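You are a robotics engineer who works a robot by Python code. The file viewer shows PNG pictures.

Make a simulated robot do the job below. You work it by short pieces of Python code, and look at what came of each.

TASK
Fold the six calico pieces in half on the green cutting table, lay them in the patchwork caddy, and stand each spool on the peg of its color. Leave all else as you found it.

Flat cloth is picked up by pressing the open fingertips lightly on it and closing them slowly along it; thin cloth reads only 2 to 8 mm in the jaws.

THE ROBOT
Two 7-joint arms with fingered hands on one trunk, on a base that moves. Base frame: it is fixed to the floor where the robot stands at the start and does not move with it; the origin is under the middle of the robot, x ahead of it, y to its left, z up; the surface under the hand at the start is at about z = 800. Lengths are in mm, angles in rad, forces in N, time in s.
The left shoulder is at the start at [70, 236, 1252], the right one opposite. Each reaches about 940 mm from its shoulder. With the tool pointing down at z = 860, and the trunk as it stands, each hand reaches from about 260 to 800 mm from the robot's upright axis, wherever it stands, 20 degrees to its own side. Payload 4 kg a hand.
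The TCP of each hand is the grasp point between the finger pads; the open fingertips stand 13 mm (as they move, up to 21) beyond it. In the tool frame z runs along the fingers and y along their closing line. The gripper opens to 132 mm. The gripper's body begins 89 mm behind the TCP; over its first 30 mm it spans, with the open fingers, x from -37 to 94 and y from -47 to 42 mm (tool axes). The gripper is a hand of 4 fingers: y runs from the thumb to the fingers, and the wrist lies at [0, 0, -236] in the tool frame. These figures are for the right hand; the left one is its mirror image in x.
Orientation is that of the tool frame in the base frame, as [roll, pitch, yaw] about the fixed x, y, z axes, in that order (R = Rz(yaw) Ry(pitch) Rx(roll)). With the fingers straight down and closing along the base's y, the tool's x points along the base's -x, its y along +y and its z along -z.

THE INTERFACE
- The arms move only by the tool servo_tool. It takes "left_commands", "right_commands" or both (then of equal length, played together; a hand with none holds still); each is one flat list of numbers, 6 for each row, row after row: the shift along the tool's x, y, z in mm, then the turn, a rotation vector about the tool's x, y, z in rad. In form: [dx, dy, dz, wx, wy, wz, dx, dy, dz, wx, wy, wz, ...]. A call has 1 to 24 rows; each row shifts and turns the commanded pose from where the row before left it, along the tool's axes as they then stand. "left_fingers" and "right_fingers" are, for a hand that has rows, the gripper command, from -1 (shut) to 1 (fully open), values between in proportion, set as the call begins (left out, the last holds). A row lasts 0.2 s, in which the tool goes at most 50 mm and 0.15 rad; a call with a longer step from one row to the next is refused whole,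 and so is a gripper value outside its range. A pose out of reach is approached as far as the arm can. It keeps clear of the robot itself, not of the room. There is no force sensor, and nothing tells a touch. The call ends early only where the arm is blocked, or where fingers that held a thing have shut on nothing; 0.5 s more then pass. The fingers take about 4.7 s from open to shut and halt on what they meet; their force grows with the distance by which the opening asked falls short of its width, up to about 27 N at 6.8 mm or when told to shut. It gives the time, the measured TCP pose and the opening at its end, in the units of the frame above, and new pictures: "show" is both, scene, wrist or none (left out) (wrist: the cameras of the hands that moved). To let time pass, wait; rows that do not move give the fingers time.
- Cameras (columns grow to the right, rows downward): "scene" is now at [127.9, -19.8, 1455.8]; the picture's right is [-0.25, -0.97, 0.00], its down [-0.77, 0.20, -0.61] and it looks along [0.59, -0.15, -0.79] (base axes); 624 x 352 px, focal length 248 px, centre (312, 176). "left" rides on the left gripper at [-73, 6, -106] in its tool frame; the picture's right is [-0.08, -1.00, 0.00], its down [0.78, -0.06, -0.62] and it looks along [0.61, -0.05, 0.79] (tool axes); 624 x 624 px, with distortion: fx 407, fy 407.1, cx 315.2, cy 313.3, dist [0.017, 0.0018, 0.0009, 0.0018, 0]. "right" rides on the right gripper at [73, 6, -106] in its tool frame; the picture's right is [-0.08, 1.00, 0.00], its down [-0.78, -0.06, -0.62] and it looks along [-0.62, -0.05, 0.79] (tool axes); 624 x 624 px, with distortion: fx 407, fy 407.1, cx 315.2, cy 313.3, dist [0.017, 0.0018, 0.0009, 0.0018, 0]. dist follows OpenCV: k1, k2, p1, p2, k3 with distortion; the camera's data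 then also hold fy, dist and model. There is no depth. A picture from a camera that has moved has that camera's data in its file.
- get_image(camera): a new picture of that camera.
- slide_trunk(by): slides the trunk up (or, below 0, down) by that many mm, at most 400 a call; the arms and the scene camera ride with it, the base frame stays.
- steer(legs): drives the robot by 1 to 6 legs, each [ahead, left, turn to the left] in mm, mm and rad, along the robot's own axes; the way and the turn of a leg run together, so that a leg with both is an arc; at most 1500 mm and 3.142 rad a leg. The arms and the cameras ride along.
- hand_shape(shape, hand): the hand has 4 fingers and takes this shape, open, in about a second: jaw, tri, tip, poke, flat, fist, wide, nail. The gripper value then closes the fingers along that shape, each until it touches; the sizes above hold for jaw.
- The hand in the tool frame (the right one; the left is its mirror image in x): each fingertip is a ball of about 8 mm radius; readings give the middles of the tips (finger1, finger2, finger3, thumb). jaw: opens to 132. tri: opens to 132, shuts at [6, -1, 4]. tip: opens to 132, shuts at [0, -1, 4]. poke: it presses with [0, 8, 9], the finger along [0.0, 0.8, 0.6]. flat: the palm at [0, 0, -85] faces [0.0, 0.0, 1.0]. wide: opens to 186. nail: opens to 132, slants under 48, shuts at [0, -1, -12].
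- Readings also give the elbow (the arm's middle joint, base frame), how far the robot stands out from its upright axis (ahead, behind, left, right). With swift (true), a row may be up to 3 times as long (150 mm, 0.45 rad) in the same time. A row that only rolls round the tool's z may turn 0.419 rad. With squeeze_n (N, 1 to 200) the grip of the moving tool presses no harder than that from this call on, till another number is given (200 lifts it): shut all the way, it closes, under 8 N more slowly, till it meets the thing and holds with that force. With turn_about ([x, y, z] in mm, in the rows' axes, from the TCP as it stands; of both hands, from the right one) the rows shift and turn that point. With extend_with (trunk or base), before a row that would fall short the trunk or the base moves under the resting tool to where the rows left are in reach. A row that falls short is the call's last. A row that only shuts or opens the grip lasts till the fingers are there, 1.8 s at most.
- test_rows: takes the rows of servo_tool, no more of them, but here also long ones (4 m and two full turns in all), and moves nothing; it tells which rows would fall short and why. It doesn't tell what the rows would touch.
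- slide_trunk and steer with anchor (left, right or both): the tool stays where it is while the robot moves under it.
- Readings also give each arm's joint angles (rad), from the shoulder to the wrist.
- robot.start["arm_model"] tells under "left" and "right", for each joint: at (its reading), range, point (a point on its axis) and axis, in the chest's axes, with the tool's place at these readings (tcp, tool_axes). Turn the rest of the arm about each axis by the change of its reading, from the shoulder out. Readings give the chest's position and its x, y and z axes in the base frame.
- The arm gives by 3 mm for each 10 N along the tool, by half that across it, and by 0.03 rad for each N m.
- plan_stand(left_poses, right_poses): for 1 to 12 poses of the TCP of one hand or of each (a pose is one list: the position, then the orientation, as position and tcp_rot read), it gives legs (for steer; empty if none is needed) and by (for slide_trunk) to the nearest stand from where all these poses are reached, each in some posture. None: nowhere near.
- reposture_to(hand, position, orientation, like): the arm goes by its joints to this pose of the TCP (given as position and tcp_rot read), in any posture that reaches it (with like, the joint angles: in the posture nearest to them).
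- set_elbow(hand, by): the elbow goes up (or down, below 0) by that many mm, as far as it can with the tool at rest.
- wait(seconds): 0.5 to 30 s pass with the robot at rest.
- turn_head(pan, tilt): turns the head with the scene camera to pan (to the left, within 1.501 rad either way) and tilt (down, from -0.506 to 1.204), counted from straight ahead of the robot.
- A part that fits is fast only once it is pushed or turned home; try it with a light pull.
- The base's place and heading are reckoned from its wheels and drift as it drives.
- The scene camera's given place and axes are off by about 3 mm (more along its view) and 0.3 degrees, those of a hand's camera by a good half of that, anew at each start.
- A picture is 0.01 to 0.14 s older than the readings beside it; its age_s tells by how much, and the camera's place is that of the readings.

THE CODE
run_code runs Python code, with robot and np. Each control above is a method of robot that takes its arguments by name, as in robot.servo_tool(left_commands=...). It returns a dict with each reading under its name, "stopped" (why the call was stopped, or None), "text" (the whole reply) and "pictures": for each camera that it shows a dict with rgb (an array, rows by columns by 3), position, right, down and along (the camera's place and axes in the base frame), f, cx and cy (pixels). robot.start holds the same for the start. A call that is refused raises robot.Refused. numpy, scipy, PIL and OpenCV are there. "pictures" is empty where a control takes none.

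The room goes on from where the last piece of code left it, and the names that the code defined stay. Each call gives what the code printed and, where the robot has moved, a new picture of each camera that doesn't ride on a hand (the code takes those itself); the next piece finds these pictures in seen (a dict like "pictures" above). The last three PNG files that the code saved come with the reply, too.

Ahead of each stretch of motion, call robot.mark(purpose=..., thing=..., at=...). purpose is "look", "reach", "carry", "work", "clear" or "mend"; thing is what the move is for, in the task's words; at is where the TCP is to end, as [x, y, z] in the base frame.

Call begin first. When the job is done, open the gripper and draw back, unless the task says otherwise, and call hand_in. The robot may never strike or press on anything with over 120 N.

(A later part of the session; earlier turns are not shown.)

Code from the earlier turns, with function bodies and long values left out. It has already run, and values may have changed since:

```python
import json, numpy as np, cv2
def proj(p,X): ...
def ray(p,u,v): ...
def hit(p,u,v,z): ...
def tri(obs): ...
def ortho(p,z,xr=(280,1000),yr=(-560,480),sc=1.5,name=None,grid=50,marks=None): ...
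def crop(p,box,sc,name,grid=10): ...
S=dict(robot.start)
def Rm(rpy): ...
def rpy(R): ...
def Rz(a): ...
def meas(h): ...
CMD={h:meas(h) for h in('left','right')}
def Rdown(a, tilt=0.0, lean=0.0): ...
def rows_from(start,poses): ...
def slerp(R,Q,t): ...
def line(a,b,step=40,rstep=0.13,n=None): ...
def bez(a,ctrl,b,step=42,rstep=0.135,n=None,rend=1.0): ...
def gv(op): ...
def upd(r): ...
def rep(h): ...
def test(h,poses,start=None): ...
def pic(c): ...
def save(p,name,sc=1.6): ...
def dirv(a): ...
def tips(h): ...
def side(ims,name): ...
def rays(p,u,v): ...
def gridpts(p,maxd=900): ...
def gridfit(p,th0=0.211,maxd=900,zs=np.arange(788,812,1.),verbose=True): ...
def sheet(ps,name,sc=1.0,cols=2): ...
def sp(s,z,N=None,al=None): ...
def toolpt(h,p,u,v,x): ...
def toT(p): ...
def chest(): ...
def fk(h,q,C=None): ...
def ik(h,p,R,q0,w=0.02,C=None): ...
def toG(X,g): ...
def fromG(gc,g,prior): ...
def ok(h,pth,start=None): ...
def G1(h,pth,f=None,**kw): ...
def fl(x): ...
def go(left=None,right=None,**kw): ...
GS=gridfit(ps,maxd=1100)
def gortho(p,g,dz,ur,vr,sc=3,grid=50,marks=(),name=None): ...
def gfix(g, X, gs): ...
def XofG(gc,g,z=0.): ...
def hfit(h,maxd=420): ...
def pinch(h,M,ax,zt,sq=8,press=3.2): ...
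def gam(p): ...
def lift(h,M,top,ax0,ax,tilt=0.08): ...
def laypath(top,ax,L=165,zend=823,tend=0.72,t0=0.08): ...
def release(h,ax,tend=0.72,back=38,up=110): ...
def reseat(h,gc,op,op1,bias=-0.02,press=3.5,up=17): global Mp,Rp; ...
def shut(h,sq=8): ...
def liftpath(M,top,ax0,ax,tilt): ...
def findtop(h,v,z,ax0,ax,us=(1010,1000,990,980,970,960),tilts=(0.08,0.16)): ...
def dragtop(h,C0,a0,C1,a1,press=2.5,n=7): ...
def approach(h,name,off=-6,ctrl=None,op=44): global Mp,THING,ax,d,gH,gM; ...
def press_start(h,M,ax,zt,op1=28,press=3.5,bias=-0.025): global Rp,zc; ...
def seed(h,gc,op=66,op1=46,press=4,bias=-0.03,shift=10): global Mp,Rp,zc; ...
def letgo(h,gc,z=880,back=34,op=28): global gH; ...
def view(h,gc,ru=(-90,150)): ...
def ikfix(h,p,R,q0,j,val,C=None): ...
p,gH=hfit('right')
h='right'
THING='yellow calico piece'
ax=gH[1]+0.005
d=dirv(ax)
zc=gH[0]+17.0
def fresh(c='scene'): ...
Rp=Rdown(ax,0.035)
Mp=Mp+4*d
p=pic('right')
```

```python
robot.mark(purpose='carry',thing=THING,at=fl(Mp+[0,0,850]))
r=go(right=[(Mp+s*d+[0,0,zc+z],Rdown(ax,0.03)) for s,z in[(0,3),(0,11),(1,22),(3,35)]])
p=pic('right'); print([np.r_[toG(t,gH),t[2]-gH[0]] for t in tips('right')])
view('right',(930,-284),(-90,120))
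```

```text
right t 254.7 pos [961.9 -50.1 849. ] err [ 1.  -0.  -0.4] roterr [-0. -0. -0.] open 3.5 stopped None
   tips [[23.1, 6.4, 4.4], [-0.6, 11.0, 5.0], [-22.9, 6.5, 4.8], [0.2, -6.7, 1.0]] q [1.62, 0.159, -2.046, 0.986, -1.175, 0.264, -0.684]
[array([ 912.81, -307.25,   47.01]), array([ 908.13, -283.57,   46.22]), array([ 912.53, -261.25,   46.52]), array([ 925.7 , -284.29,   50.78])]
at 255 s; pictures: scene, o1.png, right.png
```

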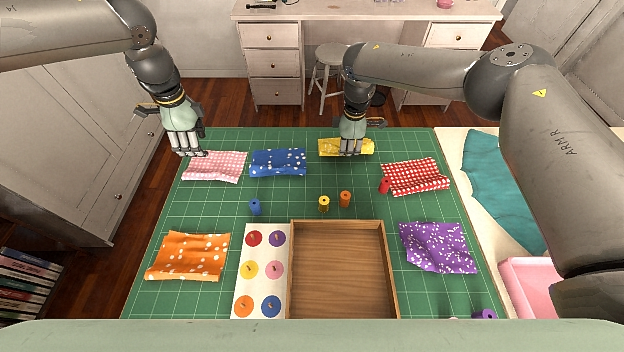

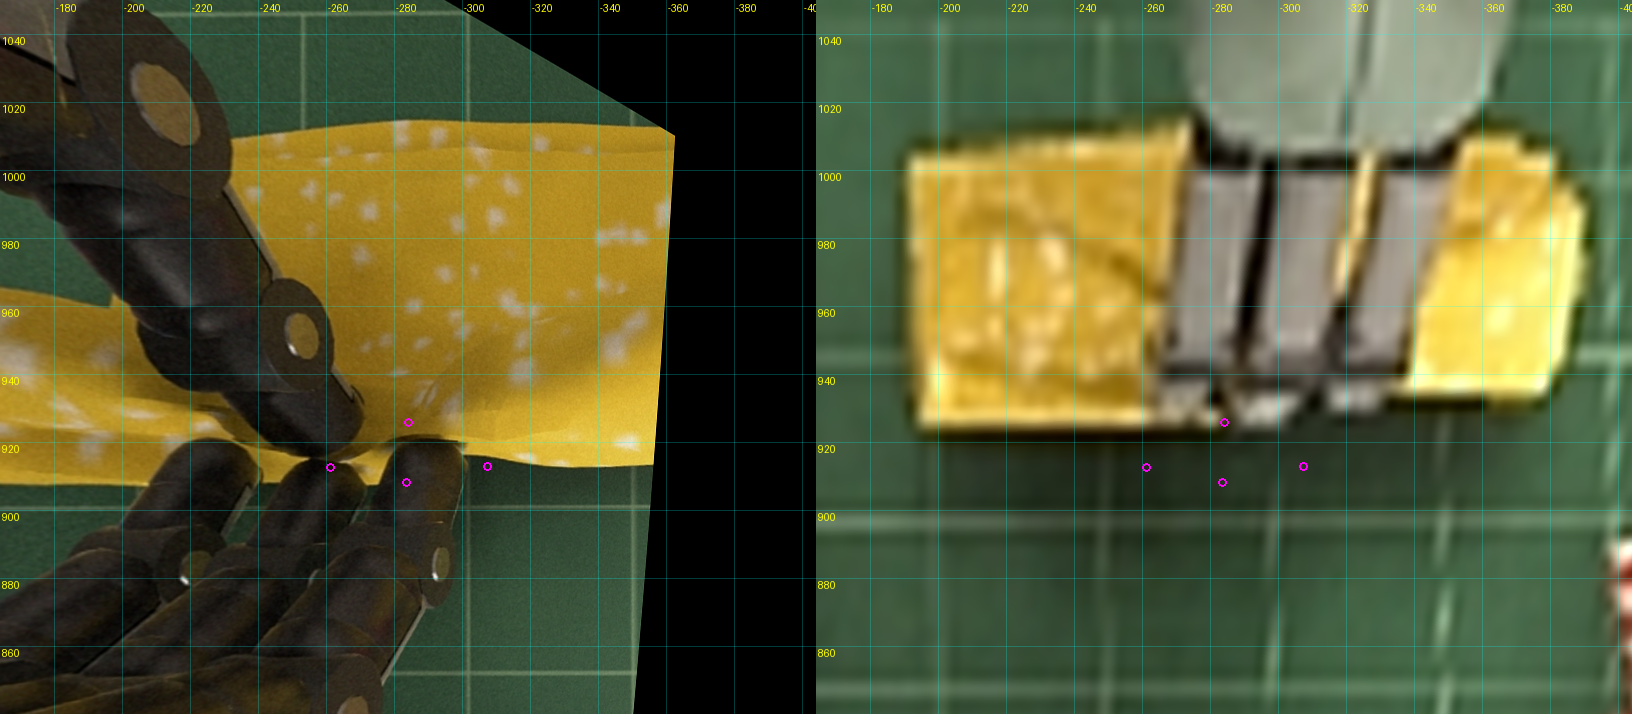

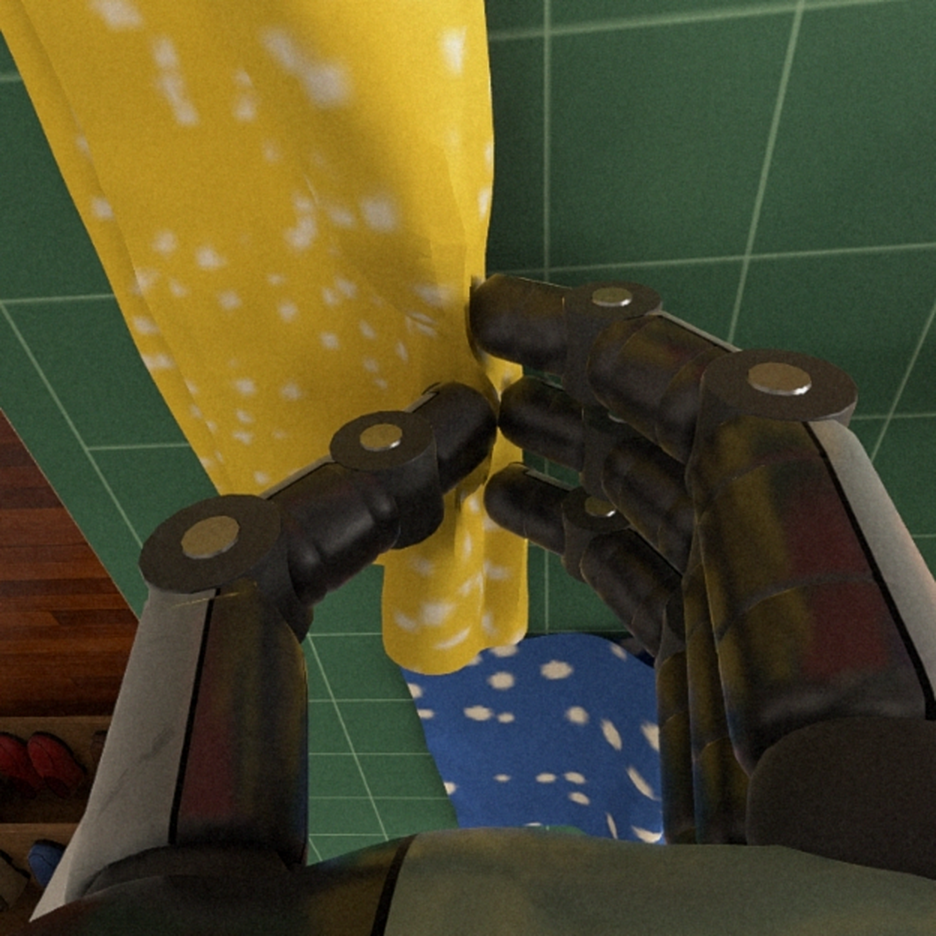

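```python
th=GS[1]; c_,Cx_=chest(); base=np.array(S['robot x, y, heading'][:2]+[0.]); print(toG(base,GS))
def Cof(du,dv=0,dz=0): return (c_+du*dirv(th)+dv*dirv(th+np.pi/2)+[0,0,dz],Cx_)
def track(h,poses,C,q):
    out=[]
    for k,(p_,R_) in enumerate(poses):
        q,e1,e2=ik(h,p_,R_,q,C=C); out.append((q.copy(),e1,e2,fk(h,q,C)[2][3]))
    return out
def show(o,idx):
    for k in idx: q,e1,e2,el=o[k]; print('  ',k,q,round(e1,1),round(e2,3),'elbow',toG(el,GS).round(),round(el[2]))
for du in (0,-50,-90):
    print('du',du)
    a=(XofG((830,-284),GS,1000),Rdown(th)); b=(XofG((547,-110),GS,1000),Rdown(th+np.pi/2)); c=(XofG((547,-270),GS,832),Rdown(th+np.pi/2,0.55))
    P1=line(a,b,n=12)+line(b,c,n=8); o=track('right',P1,Cof(du),np.array(S['right_joint angles'])); show(o,[0,5,11,15,19])
    a=(XofG((830,0),GS,1000),Rdown(th)); b=(XofG((547,-370),GS,1000),Rdown(th-np.pi/2)); c=(XofG((547,-200),GS,832),Rdown(th-np.pi/2,0.55))
    P1=line(a,b,n=12)+line(b,c,n=8); o=track('left',P1,Cof(du),np.array(S['left_joint angles'])); show(o,[0,5,11,15,19])
```

```text
[ 253.11 -174.91]
du 0
   0 [ 1.9   0.37 -1.87  1.59 -1.38  0.31 -0.5 ] 0.0 0.0 elbow [ 644. -502.] 1351
   5 [ 1.94  0.29 -1.79  1.96 -1.33  0.28 -0.69] 0.0 0.0 elbow [ 646. -475.] 1366
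   11 [ 1.97 -0.01 -1.65  2.16 -1.27  0.28 -0.94] 0.0 0.0 elbow [ 644. -370.] 1383
   15 [ 1.72  0.45 -1.86  2.46 -1.06 -0.2  -1.19] 0.0 0.0 elbow [ 648. -528.] 1291
   19 [ 1.4   1.06 -2.06  2.4  -0.62 -0.29 -2.11] 0.0 0.0 elbow [ 512. -696.] 1203
   0 [ 1.95  0.45 -1.95  1.64 -1.35  0.33 -0.54] 0.0 0.0 elbow [629. 190.] 1360
   5 [ 1.97  0.16 -1.82  1.87 -1.29  0.32 -0.65] 0.0 0.0 elbow [646.  92.] 1376
   11 [ 2.05 -0.39 -1.69  1.68 -1.21  0.4  -1.02] 0.0 0.0 elbow [599. -95.] 1388
   15 [ 1.82 -0.   -1.88  2.16 -0.95 -0.11 -1.02] 0.0 0.0 elbow [662.  35.] 1324
   19 [ 1.53  0.5  -2.17  2.31 -0.51 -0.44 -1.69] 0.0 0.0 elbow [639. 209.] 1218
du -50
   0 [ 1.89  0.27 -1.92  1.33 -1.39  0.36 -0.66] 0.0 0.0 elbow [ 603. -470.] 1347
   5 [ 1.93  0.26 -1.83  1.77 -1.33  0.31 -0.85] 0.0 0.0 elbow [ 598. -464.] 1364
   11 [ 1.97  0.03 -1.71  2.04 -1.27  0.3  -1.11] 0.0 0.0 elbow [ 596. -384.] 1382
   15 [ 1.75  0.49 -1.89  2.33 -1.03 -0.11 -1.35] 0.0 0.0 elbow [ 592. -542.] 1297
   19 [ 1.47  1.   -2.07  2.28 -0.63 -0.16 -2.09] 0.0 0.0 elbow [ 482. -683.] 1215
   0 [ 1.93  0.35 -1.99  1.39 -1.35  0.38 -0.69] 0.0 0.0 elbow [592. 157.] 1355
   5 [ 1.96  0.13 -1.87  1.69 -1.29  0.35 -0.81] 0.0 0.0 elbow [598.  82.] 1373
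   11 [ 2.04 -0.37 -1.76  1.57 -1.21  0.44 -1.17] 0.0 0.0 elbow [555. -89.] 1385
   15 [ 1.81  0.05 -1.9   2.05 -0.93 -0.03 -1.17] 0.0 0.0 elbow [614.  54.] 1322
   19 [ 1.56  0.52 -2.14  2.19 -0.51 -0.29 -1.73] 0.0 0.0 elbow [587. 214.] 1228
du -90
   0 [ 1.87  0.16 -1.99  1.08 -1.39  0.43 -0.81] 0.0 0.0 elbow [ 570. -433.] 1341
   5 [ 1.93  0.21 -1.88  1.61 -1.32  0.34 -0.97] 0.0 0.0 elbow [ 561. -450.] 1364
   11 [ 1.98  0.04 -1.77  1.93 -1.25  0.32 -1.24] 0.0 0.0 elbow [ 556. -388.] 1384
   15 [ 1.77  0.5  -1.92  2.21 -0.99 -0.04 -1.46] 0.0 0.0 elbow [ 550. -544.] 1304
   19 [ 1.53  0.95 -2.08  2.17 -0.62 -0.07 -2.08] 0.0 0.0 elbow [ 459. -671.] 1226
   0 [ 1.91  0.24 -2.06  1.15 -1.34  0.47 -0.82] 0.0 0.0 elbow [562. 121.] 1351
   5 [ 1.96  0.09 -1.93  1.53 -1.27  0.4  -0.93] 0.0 0.0 elbow [559.  67.] 1372
   11 [ 2.04 -0.37 -1.83  1.46 -1.18  0.48 -1.27] 0.0 0.0 elbow [515. -89.] 1385
   15 [ 1.82  0.07 -1.93  1.94 -0.9   0.03 -1.27] 0.0 0.0 elbow [573.  61.] 1325
   19 [ 1.59  0.5  -2.14  2.09 -0.5  -0.18 -1.76] 0.0 0.0 elbow [550. 210.] 1238
at 255 s; pictures: none, as the robot has not moved
```

```python
T=XofG((915,-284),gH,1005)
robot.mark(purpose='carry',thing=THING,at=fl(T))
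pth=bez(CMD[h],[Mp+25*d+[0,0,900],Mp+20*d+[0,0,960]],(T,Rdown(ax,0.0)),n=7)
G1(h,pth)
p1=pic('right'); ps=pic('scene')
save(p1,'right.png',1.3); crop(ps,(300,85,410,185),8,'c.png')
```

```text
right t 256.6 pos [ 959.1  -51.2 1005.6] err [ 1.1 -0.4  0.6] roterr [-0. -0. -0.] open 0.0 stopped None
   tips [[23.5, 3.6, 3.5], [0.4, 11.0, 5.4], [-22.9, 4.6, 3.9], [-0.4, -5.6, 2.1]] q [1.936, 0.141, -2.131, 1.063, -1.302, 0.552, -0.667]
at 257 s; pictures: scene, right.png, c.png
```

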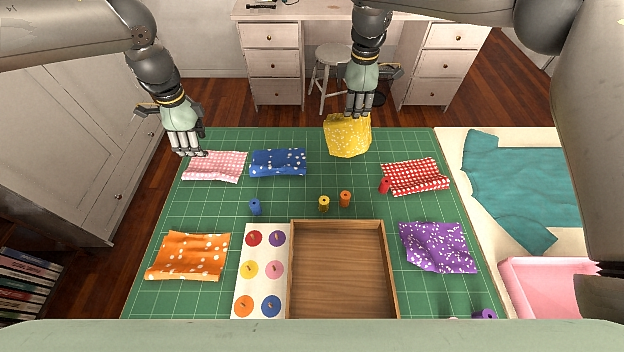

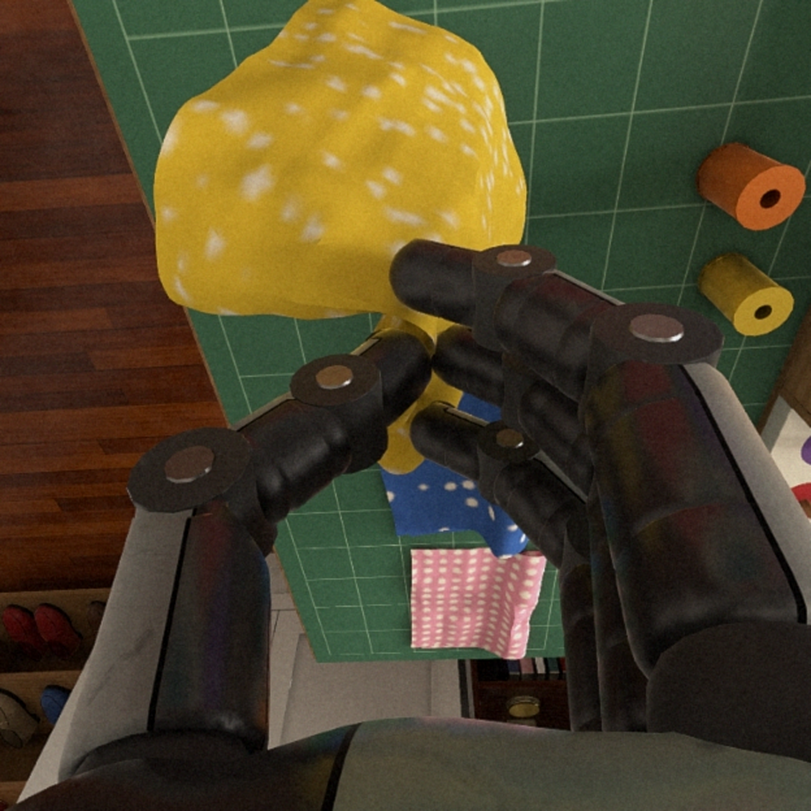

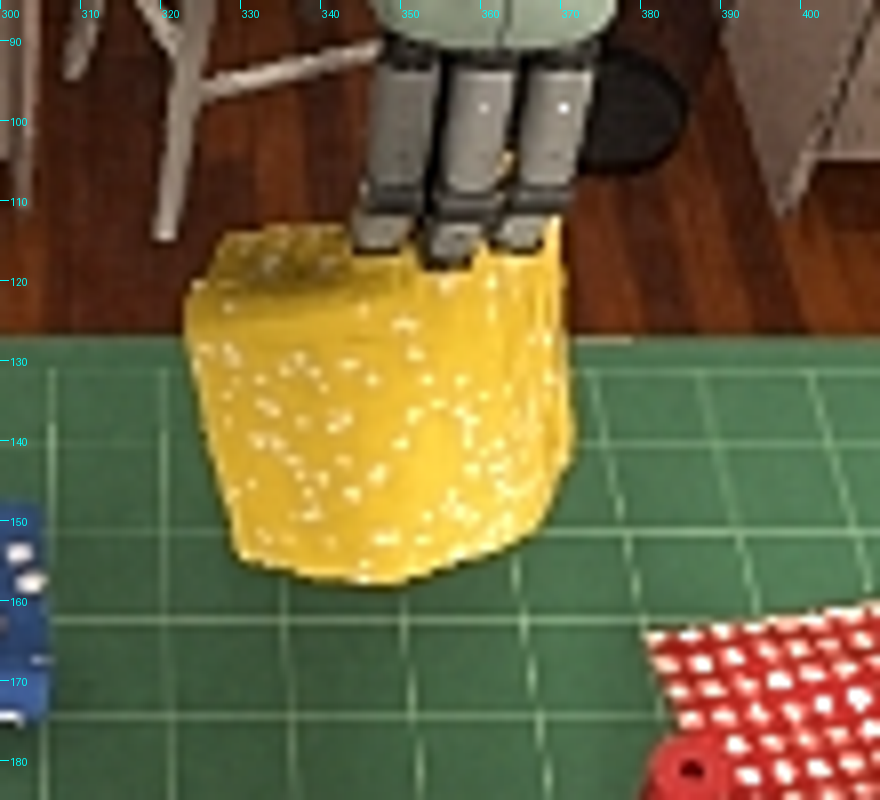

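```python
p=pic('right'); save(p,'right.png',1.3); crop(p,(260,200,400,380),5,'c.png'); pl=pic('left'); save(pl,'left.png',1.2)
```

```text
at 258 s; pictures: right.png, c.png, left.png
```

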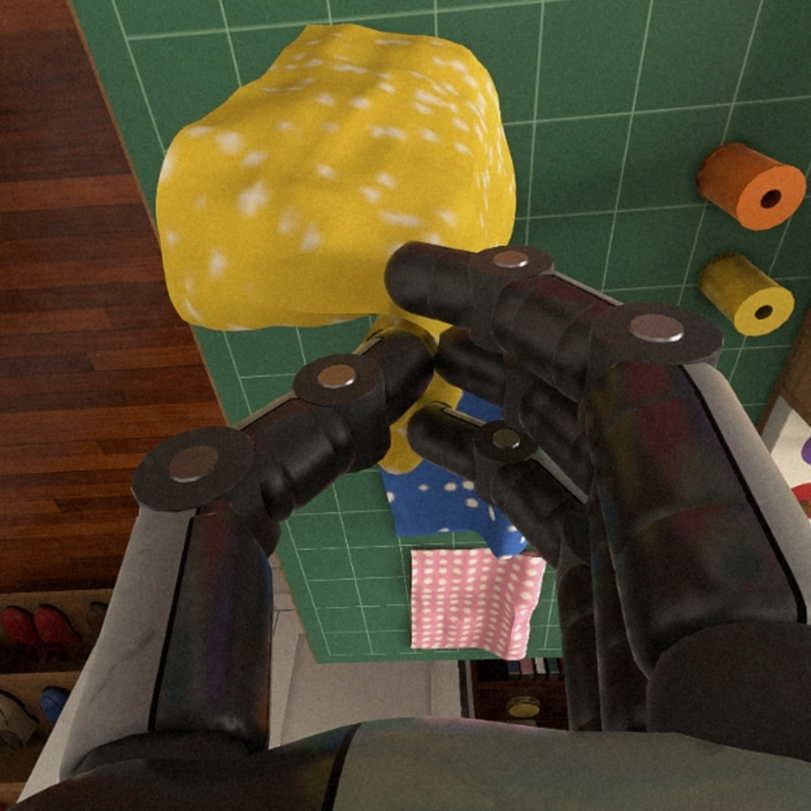

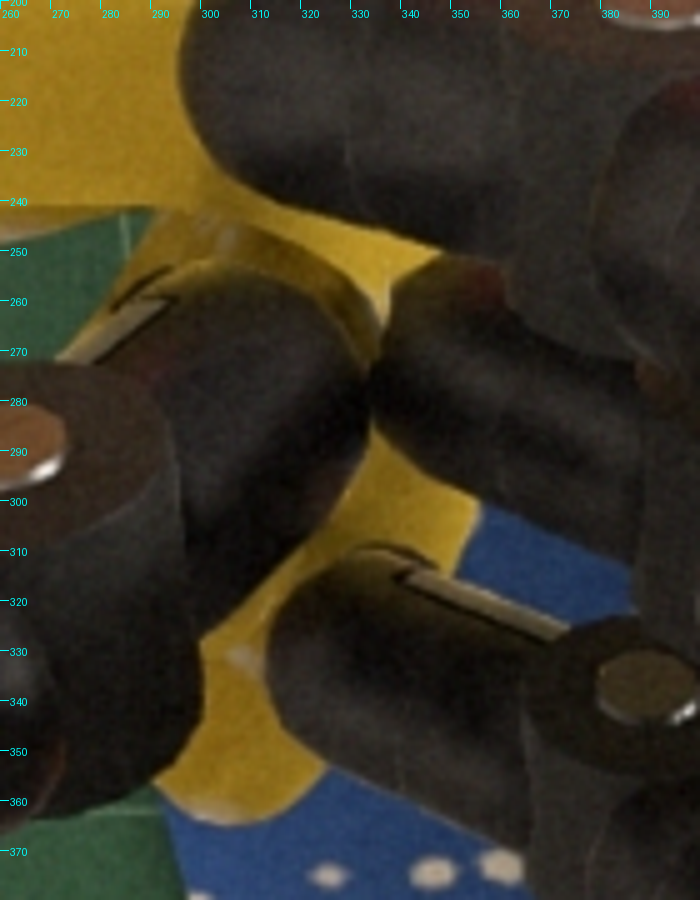

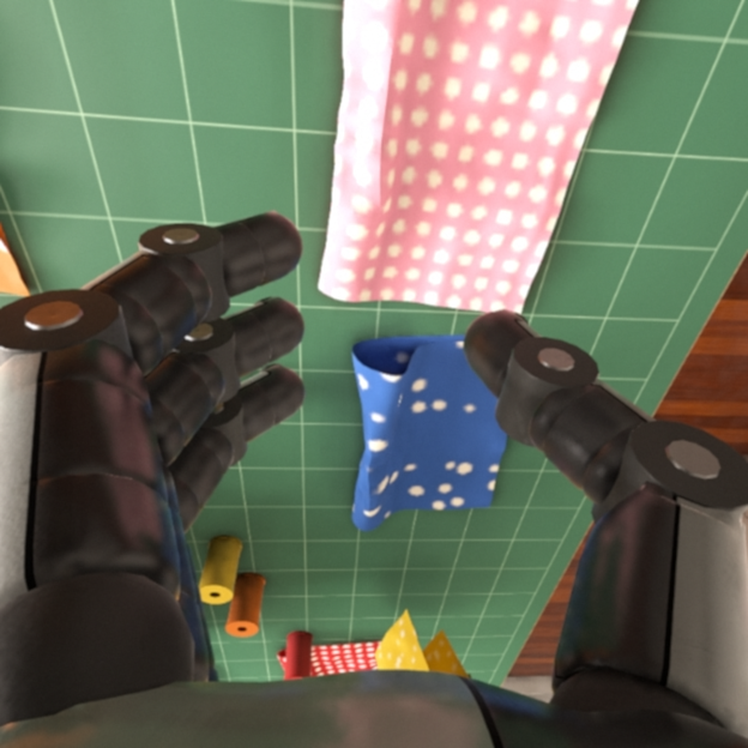

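```python
E=XofG((858,-284),gH,824)
robot.mark(purpose='mend',thing=THING,at=fl(E))
def PG(u,z,t,v=-284): return (XofG((u,v),gH,z),Rdown(ax,t))
pth=[PG(938,1002,0.01),PG(965,994,0.03),PG(987,980,0.05),PG(993,962,0.06),PG(984,945,0.07),PG(969,930,0.09),PG(952,915,0.13),PG(935,899,0.2),PG(918,882,0.28),PG(901,865,0.37),PG(886,850,0.45),PG(873,837,0.52),PG(863,828,0.57),PG(858,824,0.6)]
G1(h,pth[:9]); p=pic('right'); ps=pic('scene'); save(p,'right.png',1.3); crop(ps,(300,100,410,200),8,'c.png')
```

```text
right t 260.6 pos [961.7 -50.  882.1] err [0.8 0.2 0.1] roterr [-0.   -0.01 -0.  ] open 0.0 stopped None
   tips [[23.1, 1.9, 2.6], [0.3, 12.3, 6.5], [-23.0, 3.7, 3.8], [0.0, -5.0, 1.4]] q [1.696, 0.337, -1.995, 1.407, -1.08, -0.079, -0.476]
at 261 s; pictures: scene, right.png, c.png
```

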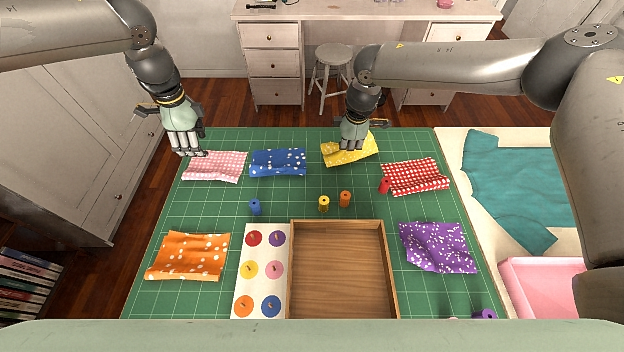

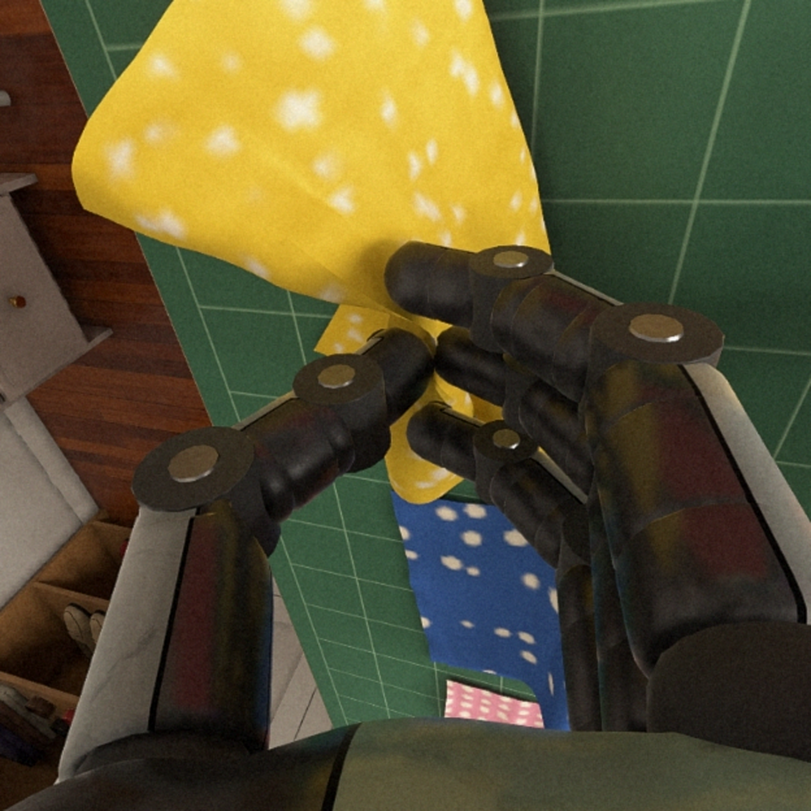

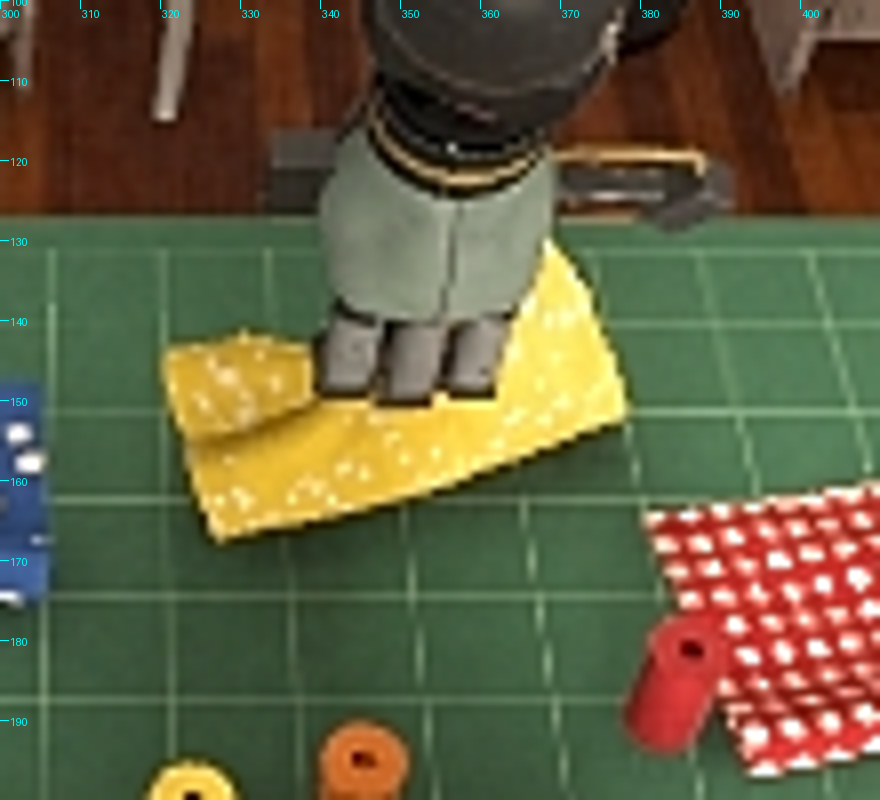

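```python
def PG(u,z,t,v=-284,a=0): return (XofG((u,v),gH,z),Rdown(ax+a,t))
pth=[PG(901,866,0.37,-284,-0.02),PG(886,851,0.45,-285,-0.05),PG(872,838,0.52,-286,-0.08),PG(861,829,0.57,-287,-0.1),PG(854,825,0.6,-287,-0.1)]
G1(h,pth); view('right',(920,-284),(-110,130))
```

```text
right t 262.6 pos [899.2 -66.6 824.5] err [ 0.1  0.2 -0.5] roterr [ 0.01 -0.    0.  ] open 0.0 stopped None
   tips [[23.1, 1.9, 2.6], [0.3, 12.3, 6.5], [-23.0, 3.7, 3.8], [0.0, -5.0, 1.4]] q [1.578, 0.407, -2.084, 1.801, -0.991, -0.707, -0.131]
at 263 s; pictures: scene, o1.png, right.png
```

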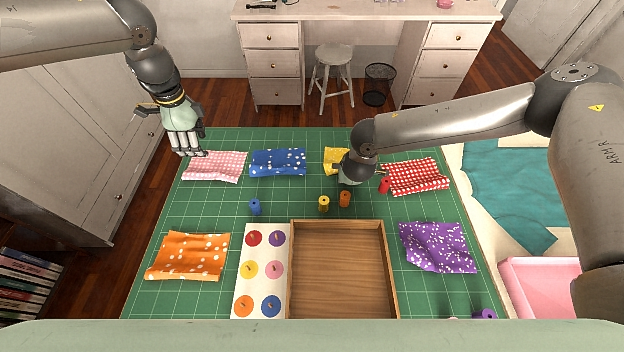

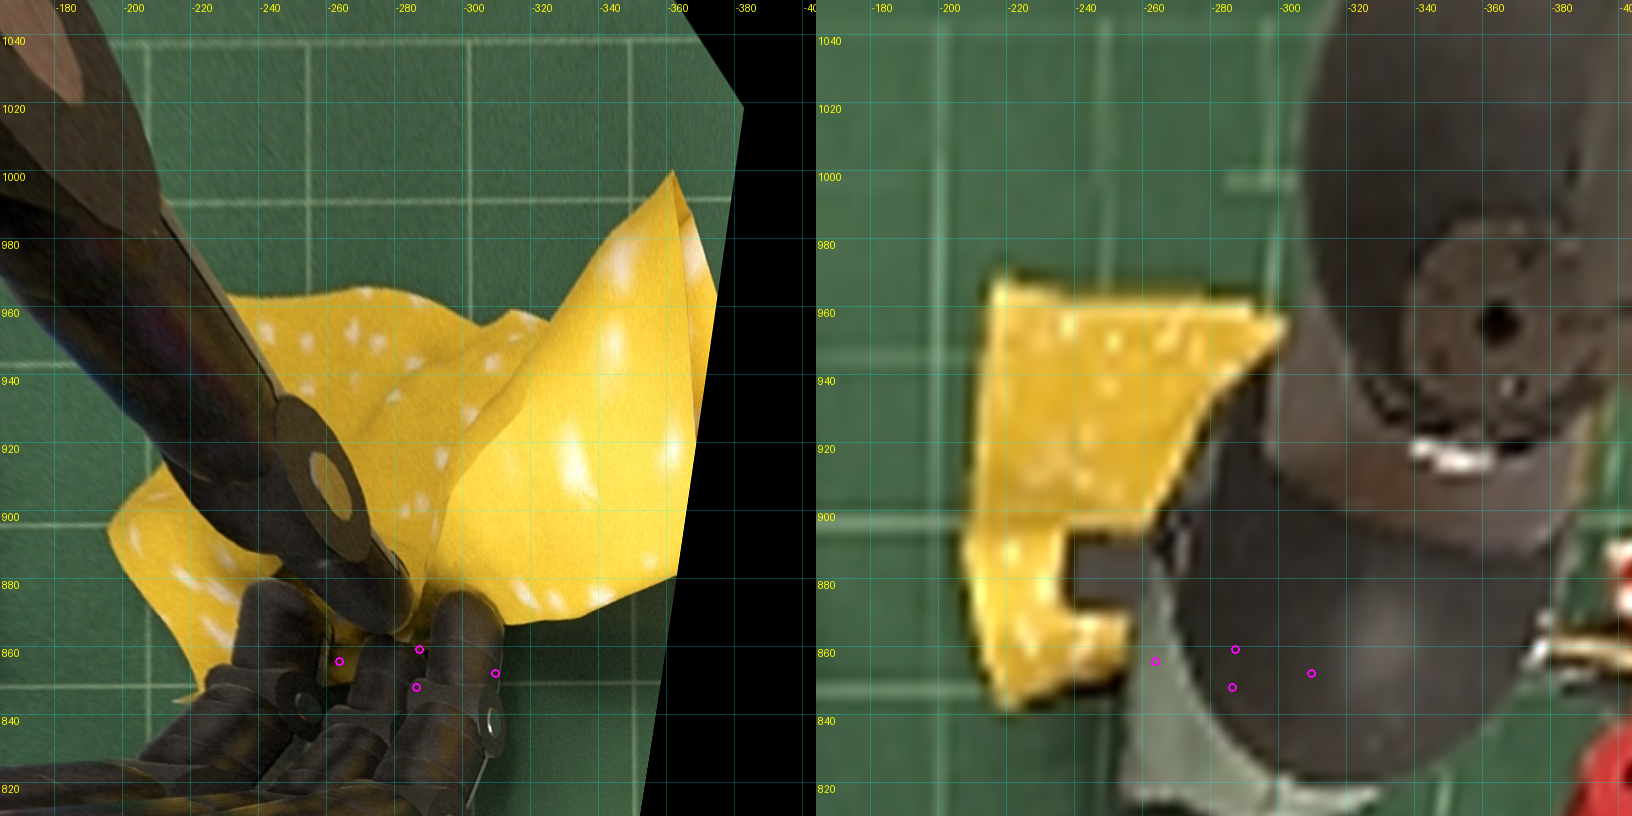

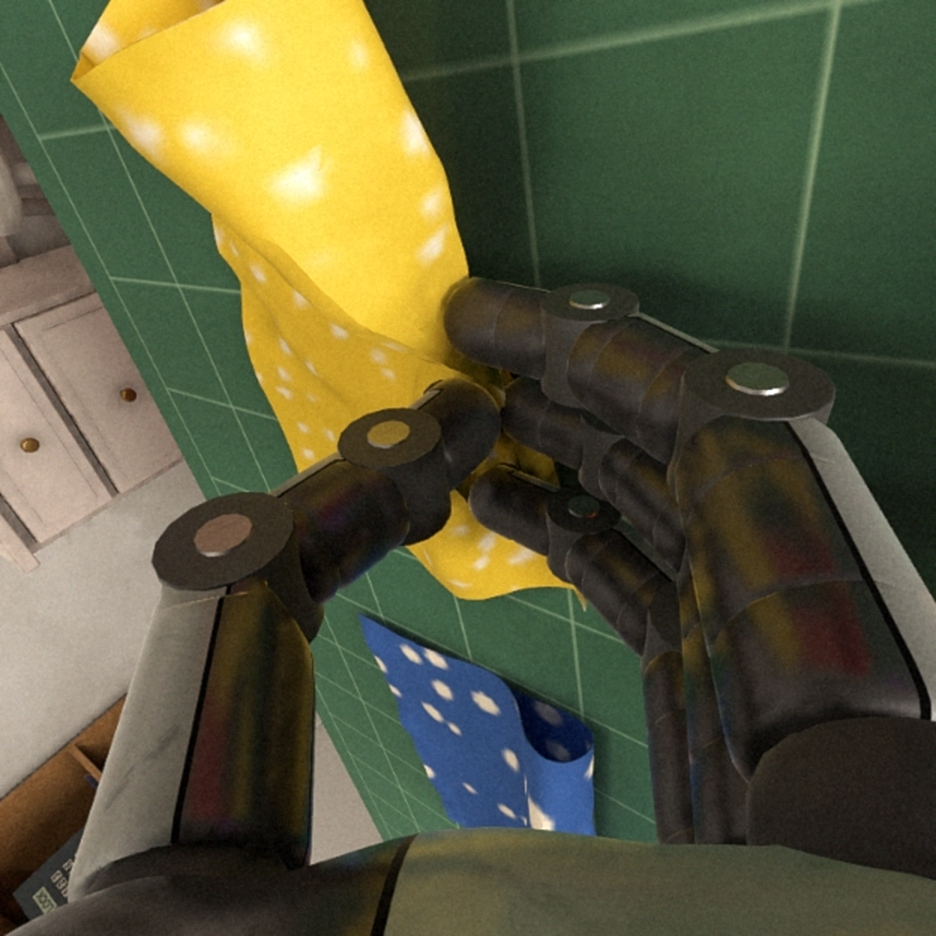

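```python
robot.mark(purpose='mend',thing=THING,at=fl(XofG((950,-284),gH,990)))
pth=[PG(856,838,0.52,-287,-0.1),PG(864,860,0.42,-286,-0.12),PG(877,886,0.31,-286,-0.15),PG(893,914,0.2,-285,-0.18),PG(912,942,0.11,-284,-0.21),PG(932,968,0.05,-284,-0.24),PG(948,985,0.02,-284,-0.26),PG(956,992,0.0,-284,-0.27)]
G1(h,pth)
import time; time.sleep(0.8)
p=pic('right'); ps=pic('scene'); save(p,'right.png',1.3); crop(ps,(300,85,410,185),8,'c.png'); pl=pic('left'); crop(pl,(230,440,480,624),3.5,'left.png')
```

```text
right t 265.5 pos [999.1 -41.9 992.5] err [1.  0.2 0.5] roterr [-0. -0. -0.] open 0.0 stopped None
   tips [[23.1, 1.9, 2.6], [0.3, 12.3, 6.5], [-23.0, 3.7, 3.8], [0.0, -5.0, 1.4]] q [1.848, -0.026, -2.278, 0.702, -1.299, 0.712, -0.559]
at 267 s; pictures: scene, right.png, c.png, left.png
```

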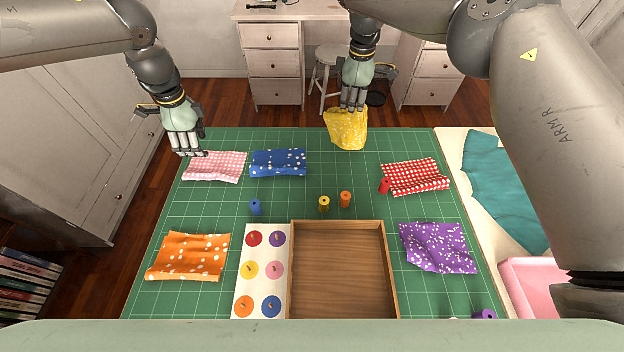

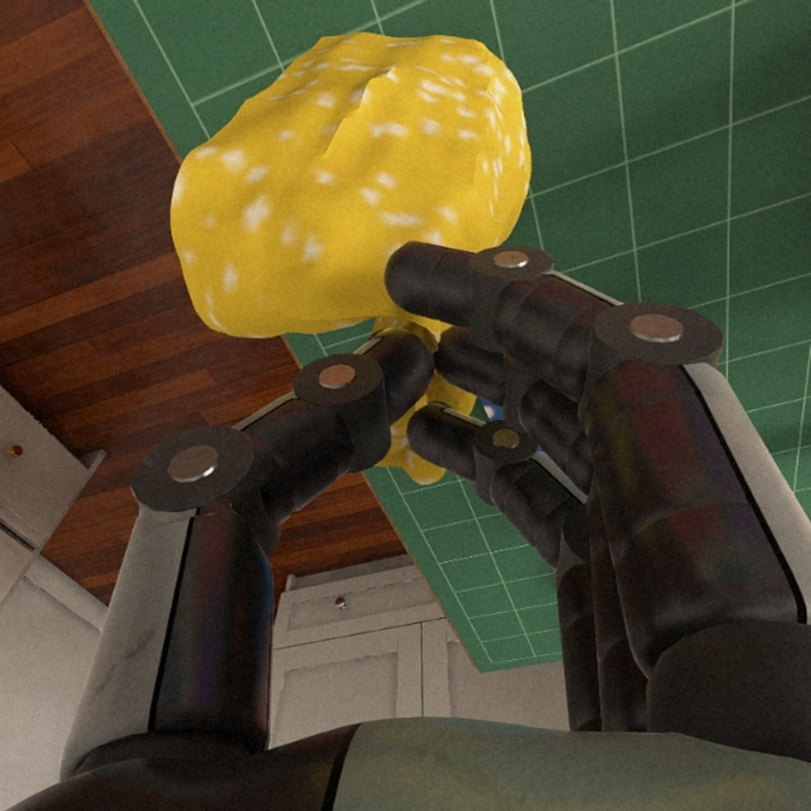

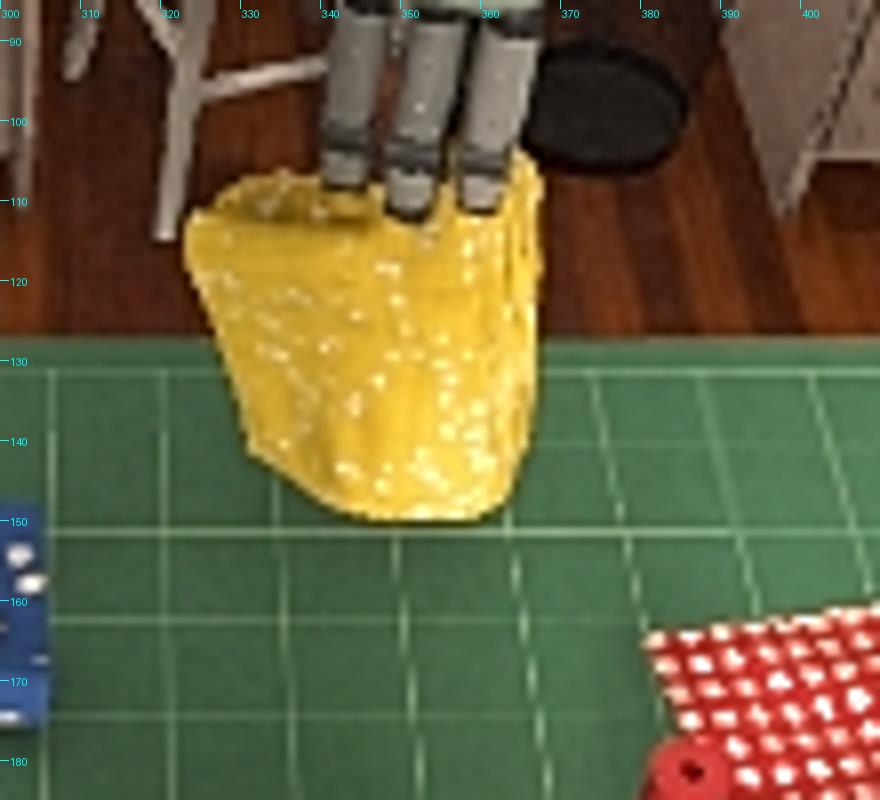

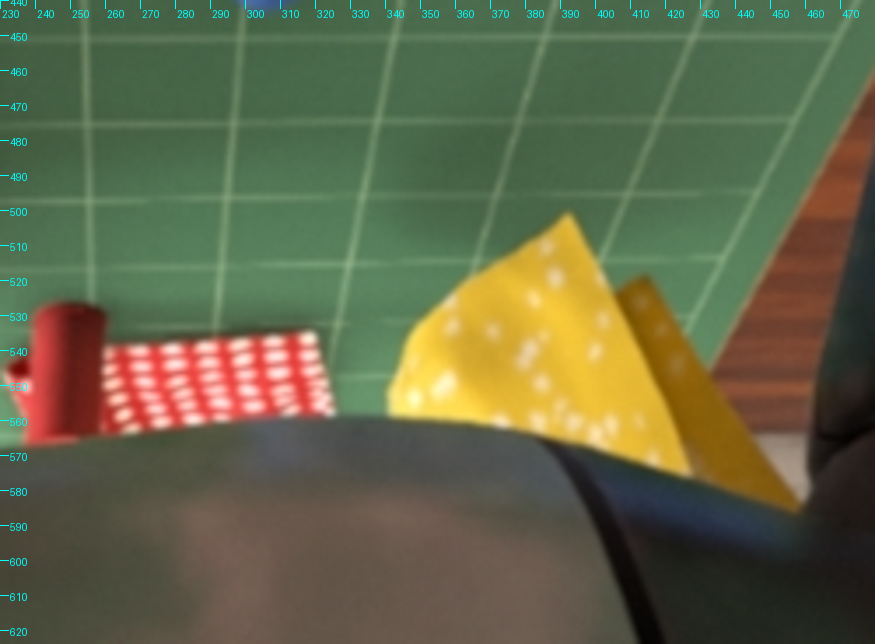

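```python
P0,R0=meas('right')
X=tri([(pl,392.5,501),(ps,331,142)]); print(X)
X=X[0] if isinstance(X,tuple) else X
print(toG(X,GS),X[2],toG(P0,GS),P0[2])
# near generatrix bottom: scene ray against left-cam silhouette
X2=tri([(pl,342,552),(ps,352,150)]); print(X2); X2=X2[0] if isinstance(X2,tuple) else X2; print(toG(X2,GS),X2[2])
for uv in[(133,150),(160,250),(255,28)]:
    for zt in (10,40,100,140):
        o=R0.T@(p['position']-P0); dd=R0.T@ray(p,*uv); print(uv,(o+dd*(zt-o[2])/dd[2]).round())
```

```text
(array([993.08,   9.68, 836.28]), [np.float64(0.5711802173336459), np.float64(0.571180217333629)])
[ 958.06 -233.85] 836.2841158194788 [ 952.34 -285.46] 992.5
(array([953.49, -63.8 , 862.02]), [np.float64(2.8090963468913093), np.float64(2.80909634689159)])
[ 902.98 -296.56] 862.0209730114461
(133, 150) [ 44. -47.  10.]
(133, 150) [ 36. -61.  40.]
(133, 150) [ 21. -88. 100.]
(133, 150) [  10. -106.  140.]
(160, 250) [ 13. -50.  10.]
(160, 250) [ -3. -64.  40.]
(160, 250) [-34. -92. 100.]
(160, 250) [ -56. -111.  140.]
(255, 28) [68. -9. 10.]
(255, 28) [ 67. -13.  40.]
(255, 28) [ 64. -21. 100.]
(255, 28) [ 62. -26. 140.]
at 267 s; pictures: none, as the robot has not moved
```

```python
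robot.mark(purpose='carry',thing=THING,at=fl(CMD['right'][0]-62*dirv(th)))
r=robot.steer(legs=[[-62,0,0]]); upd(r); print(r['stopped'],S['robot x, y, heading'])
for hh in('left','right'): CMD[hh]=meas(hh)
ps=pic('scene'); GS0=GS.copy(); GS=gfix(gridfit(ps,th0=GS[1]),XofG((600,-200),GS0),GS0); print(GS,GS0)
gortho(ps,GS,54,(380,720),(-400,60),3,grid=20,name='o1.png'); gortho(ps,GS,8,(380,720),(-400,60),3,grid=20,name='o2.png'); rep('right')
```

```text
None [232.6, -100.7, 0.229]
n 3555 z,th,u0,v0 [796.05   0.23  12.7   20.  ] med res 0.87
[796.05   0.23  12.7   20.  ] [796.07   0.23  11.83  20.27]
right t 268.1 pos [937.7 -56.9 993.2] err [0. 0. 0.] roterr [0. 0. 0.] open 0.0 stopped None
   tips [[23.1, 1.9, 2.6], [0.3, 12.3, 6.5], [-23.0, 3.7, 3.8], [0.0, -5.0, 1.4]] q [1.847, -0.028, -2.281, 0.698, -1.299, 0.716, -0.56]
at 268 s; pictures: scene, o1.png, o2.png
```

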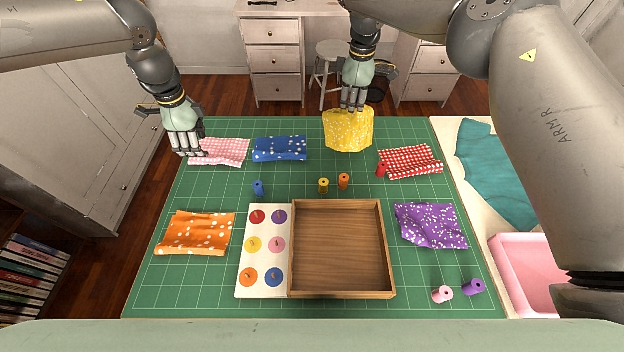

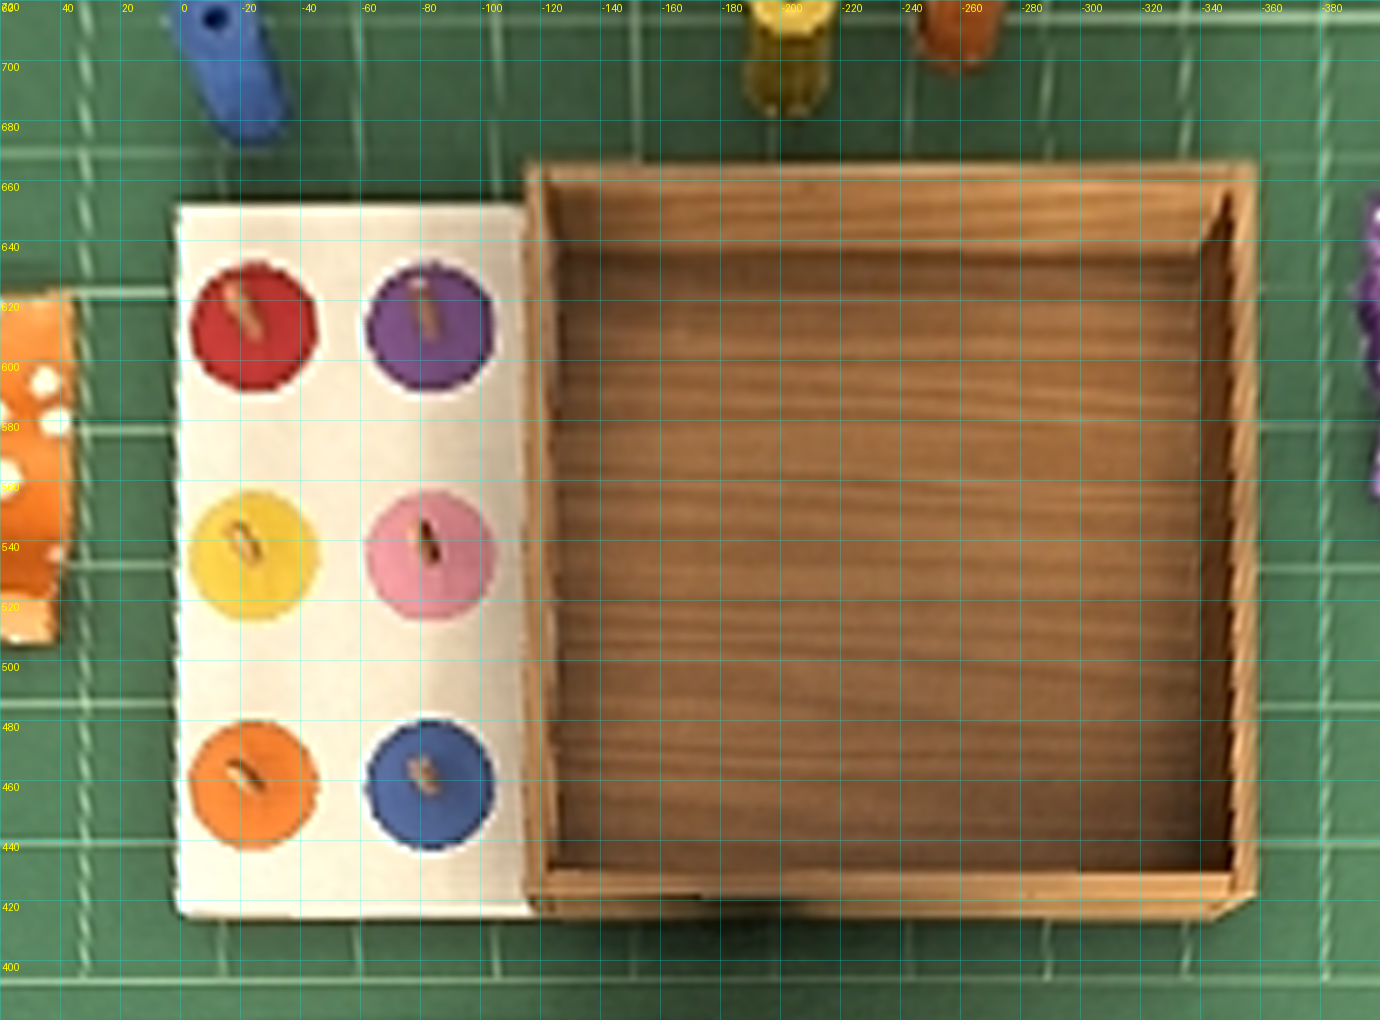

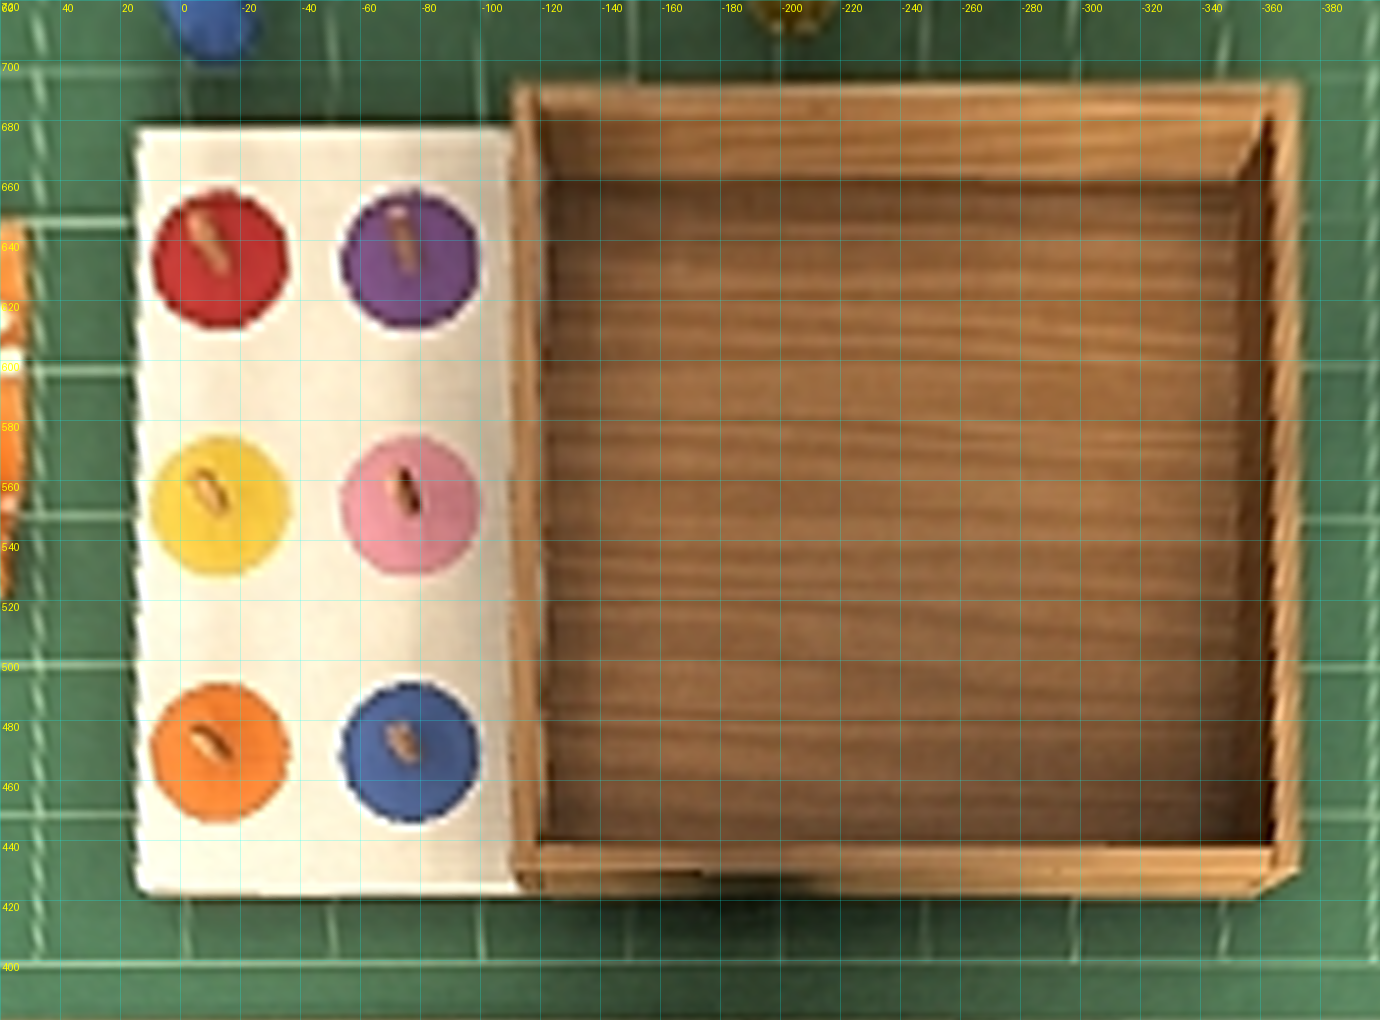

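```python
p=pic('right'); ps=pic('scene'); save(p,'right.png',1.3); crop(ps,(300,85,410,185),8,'c.png'); pl=pic('left'); crop(pl,(230,440,480,624),3.5,'left.png')
```

```text
at 271 s; pictures: right.png, c.png, left.png
```

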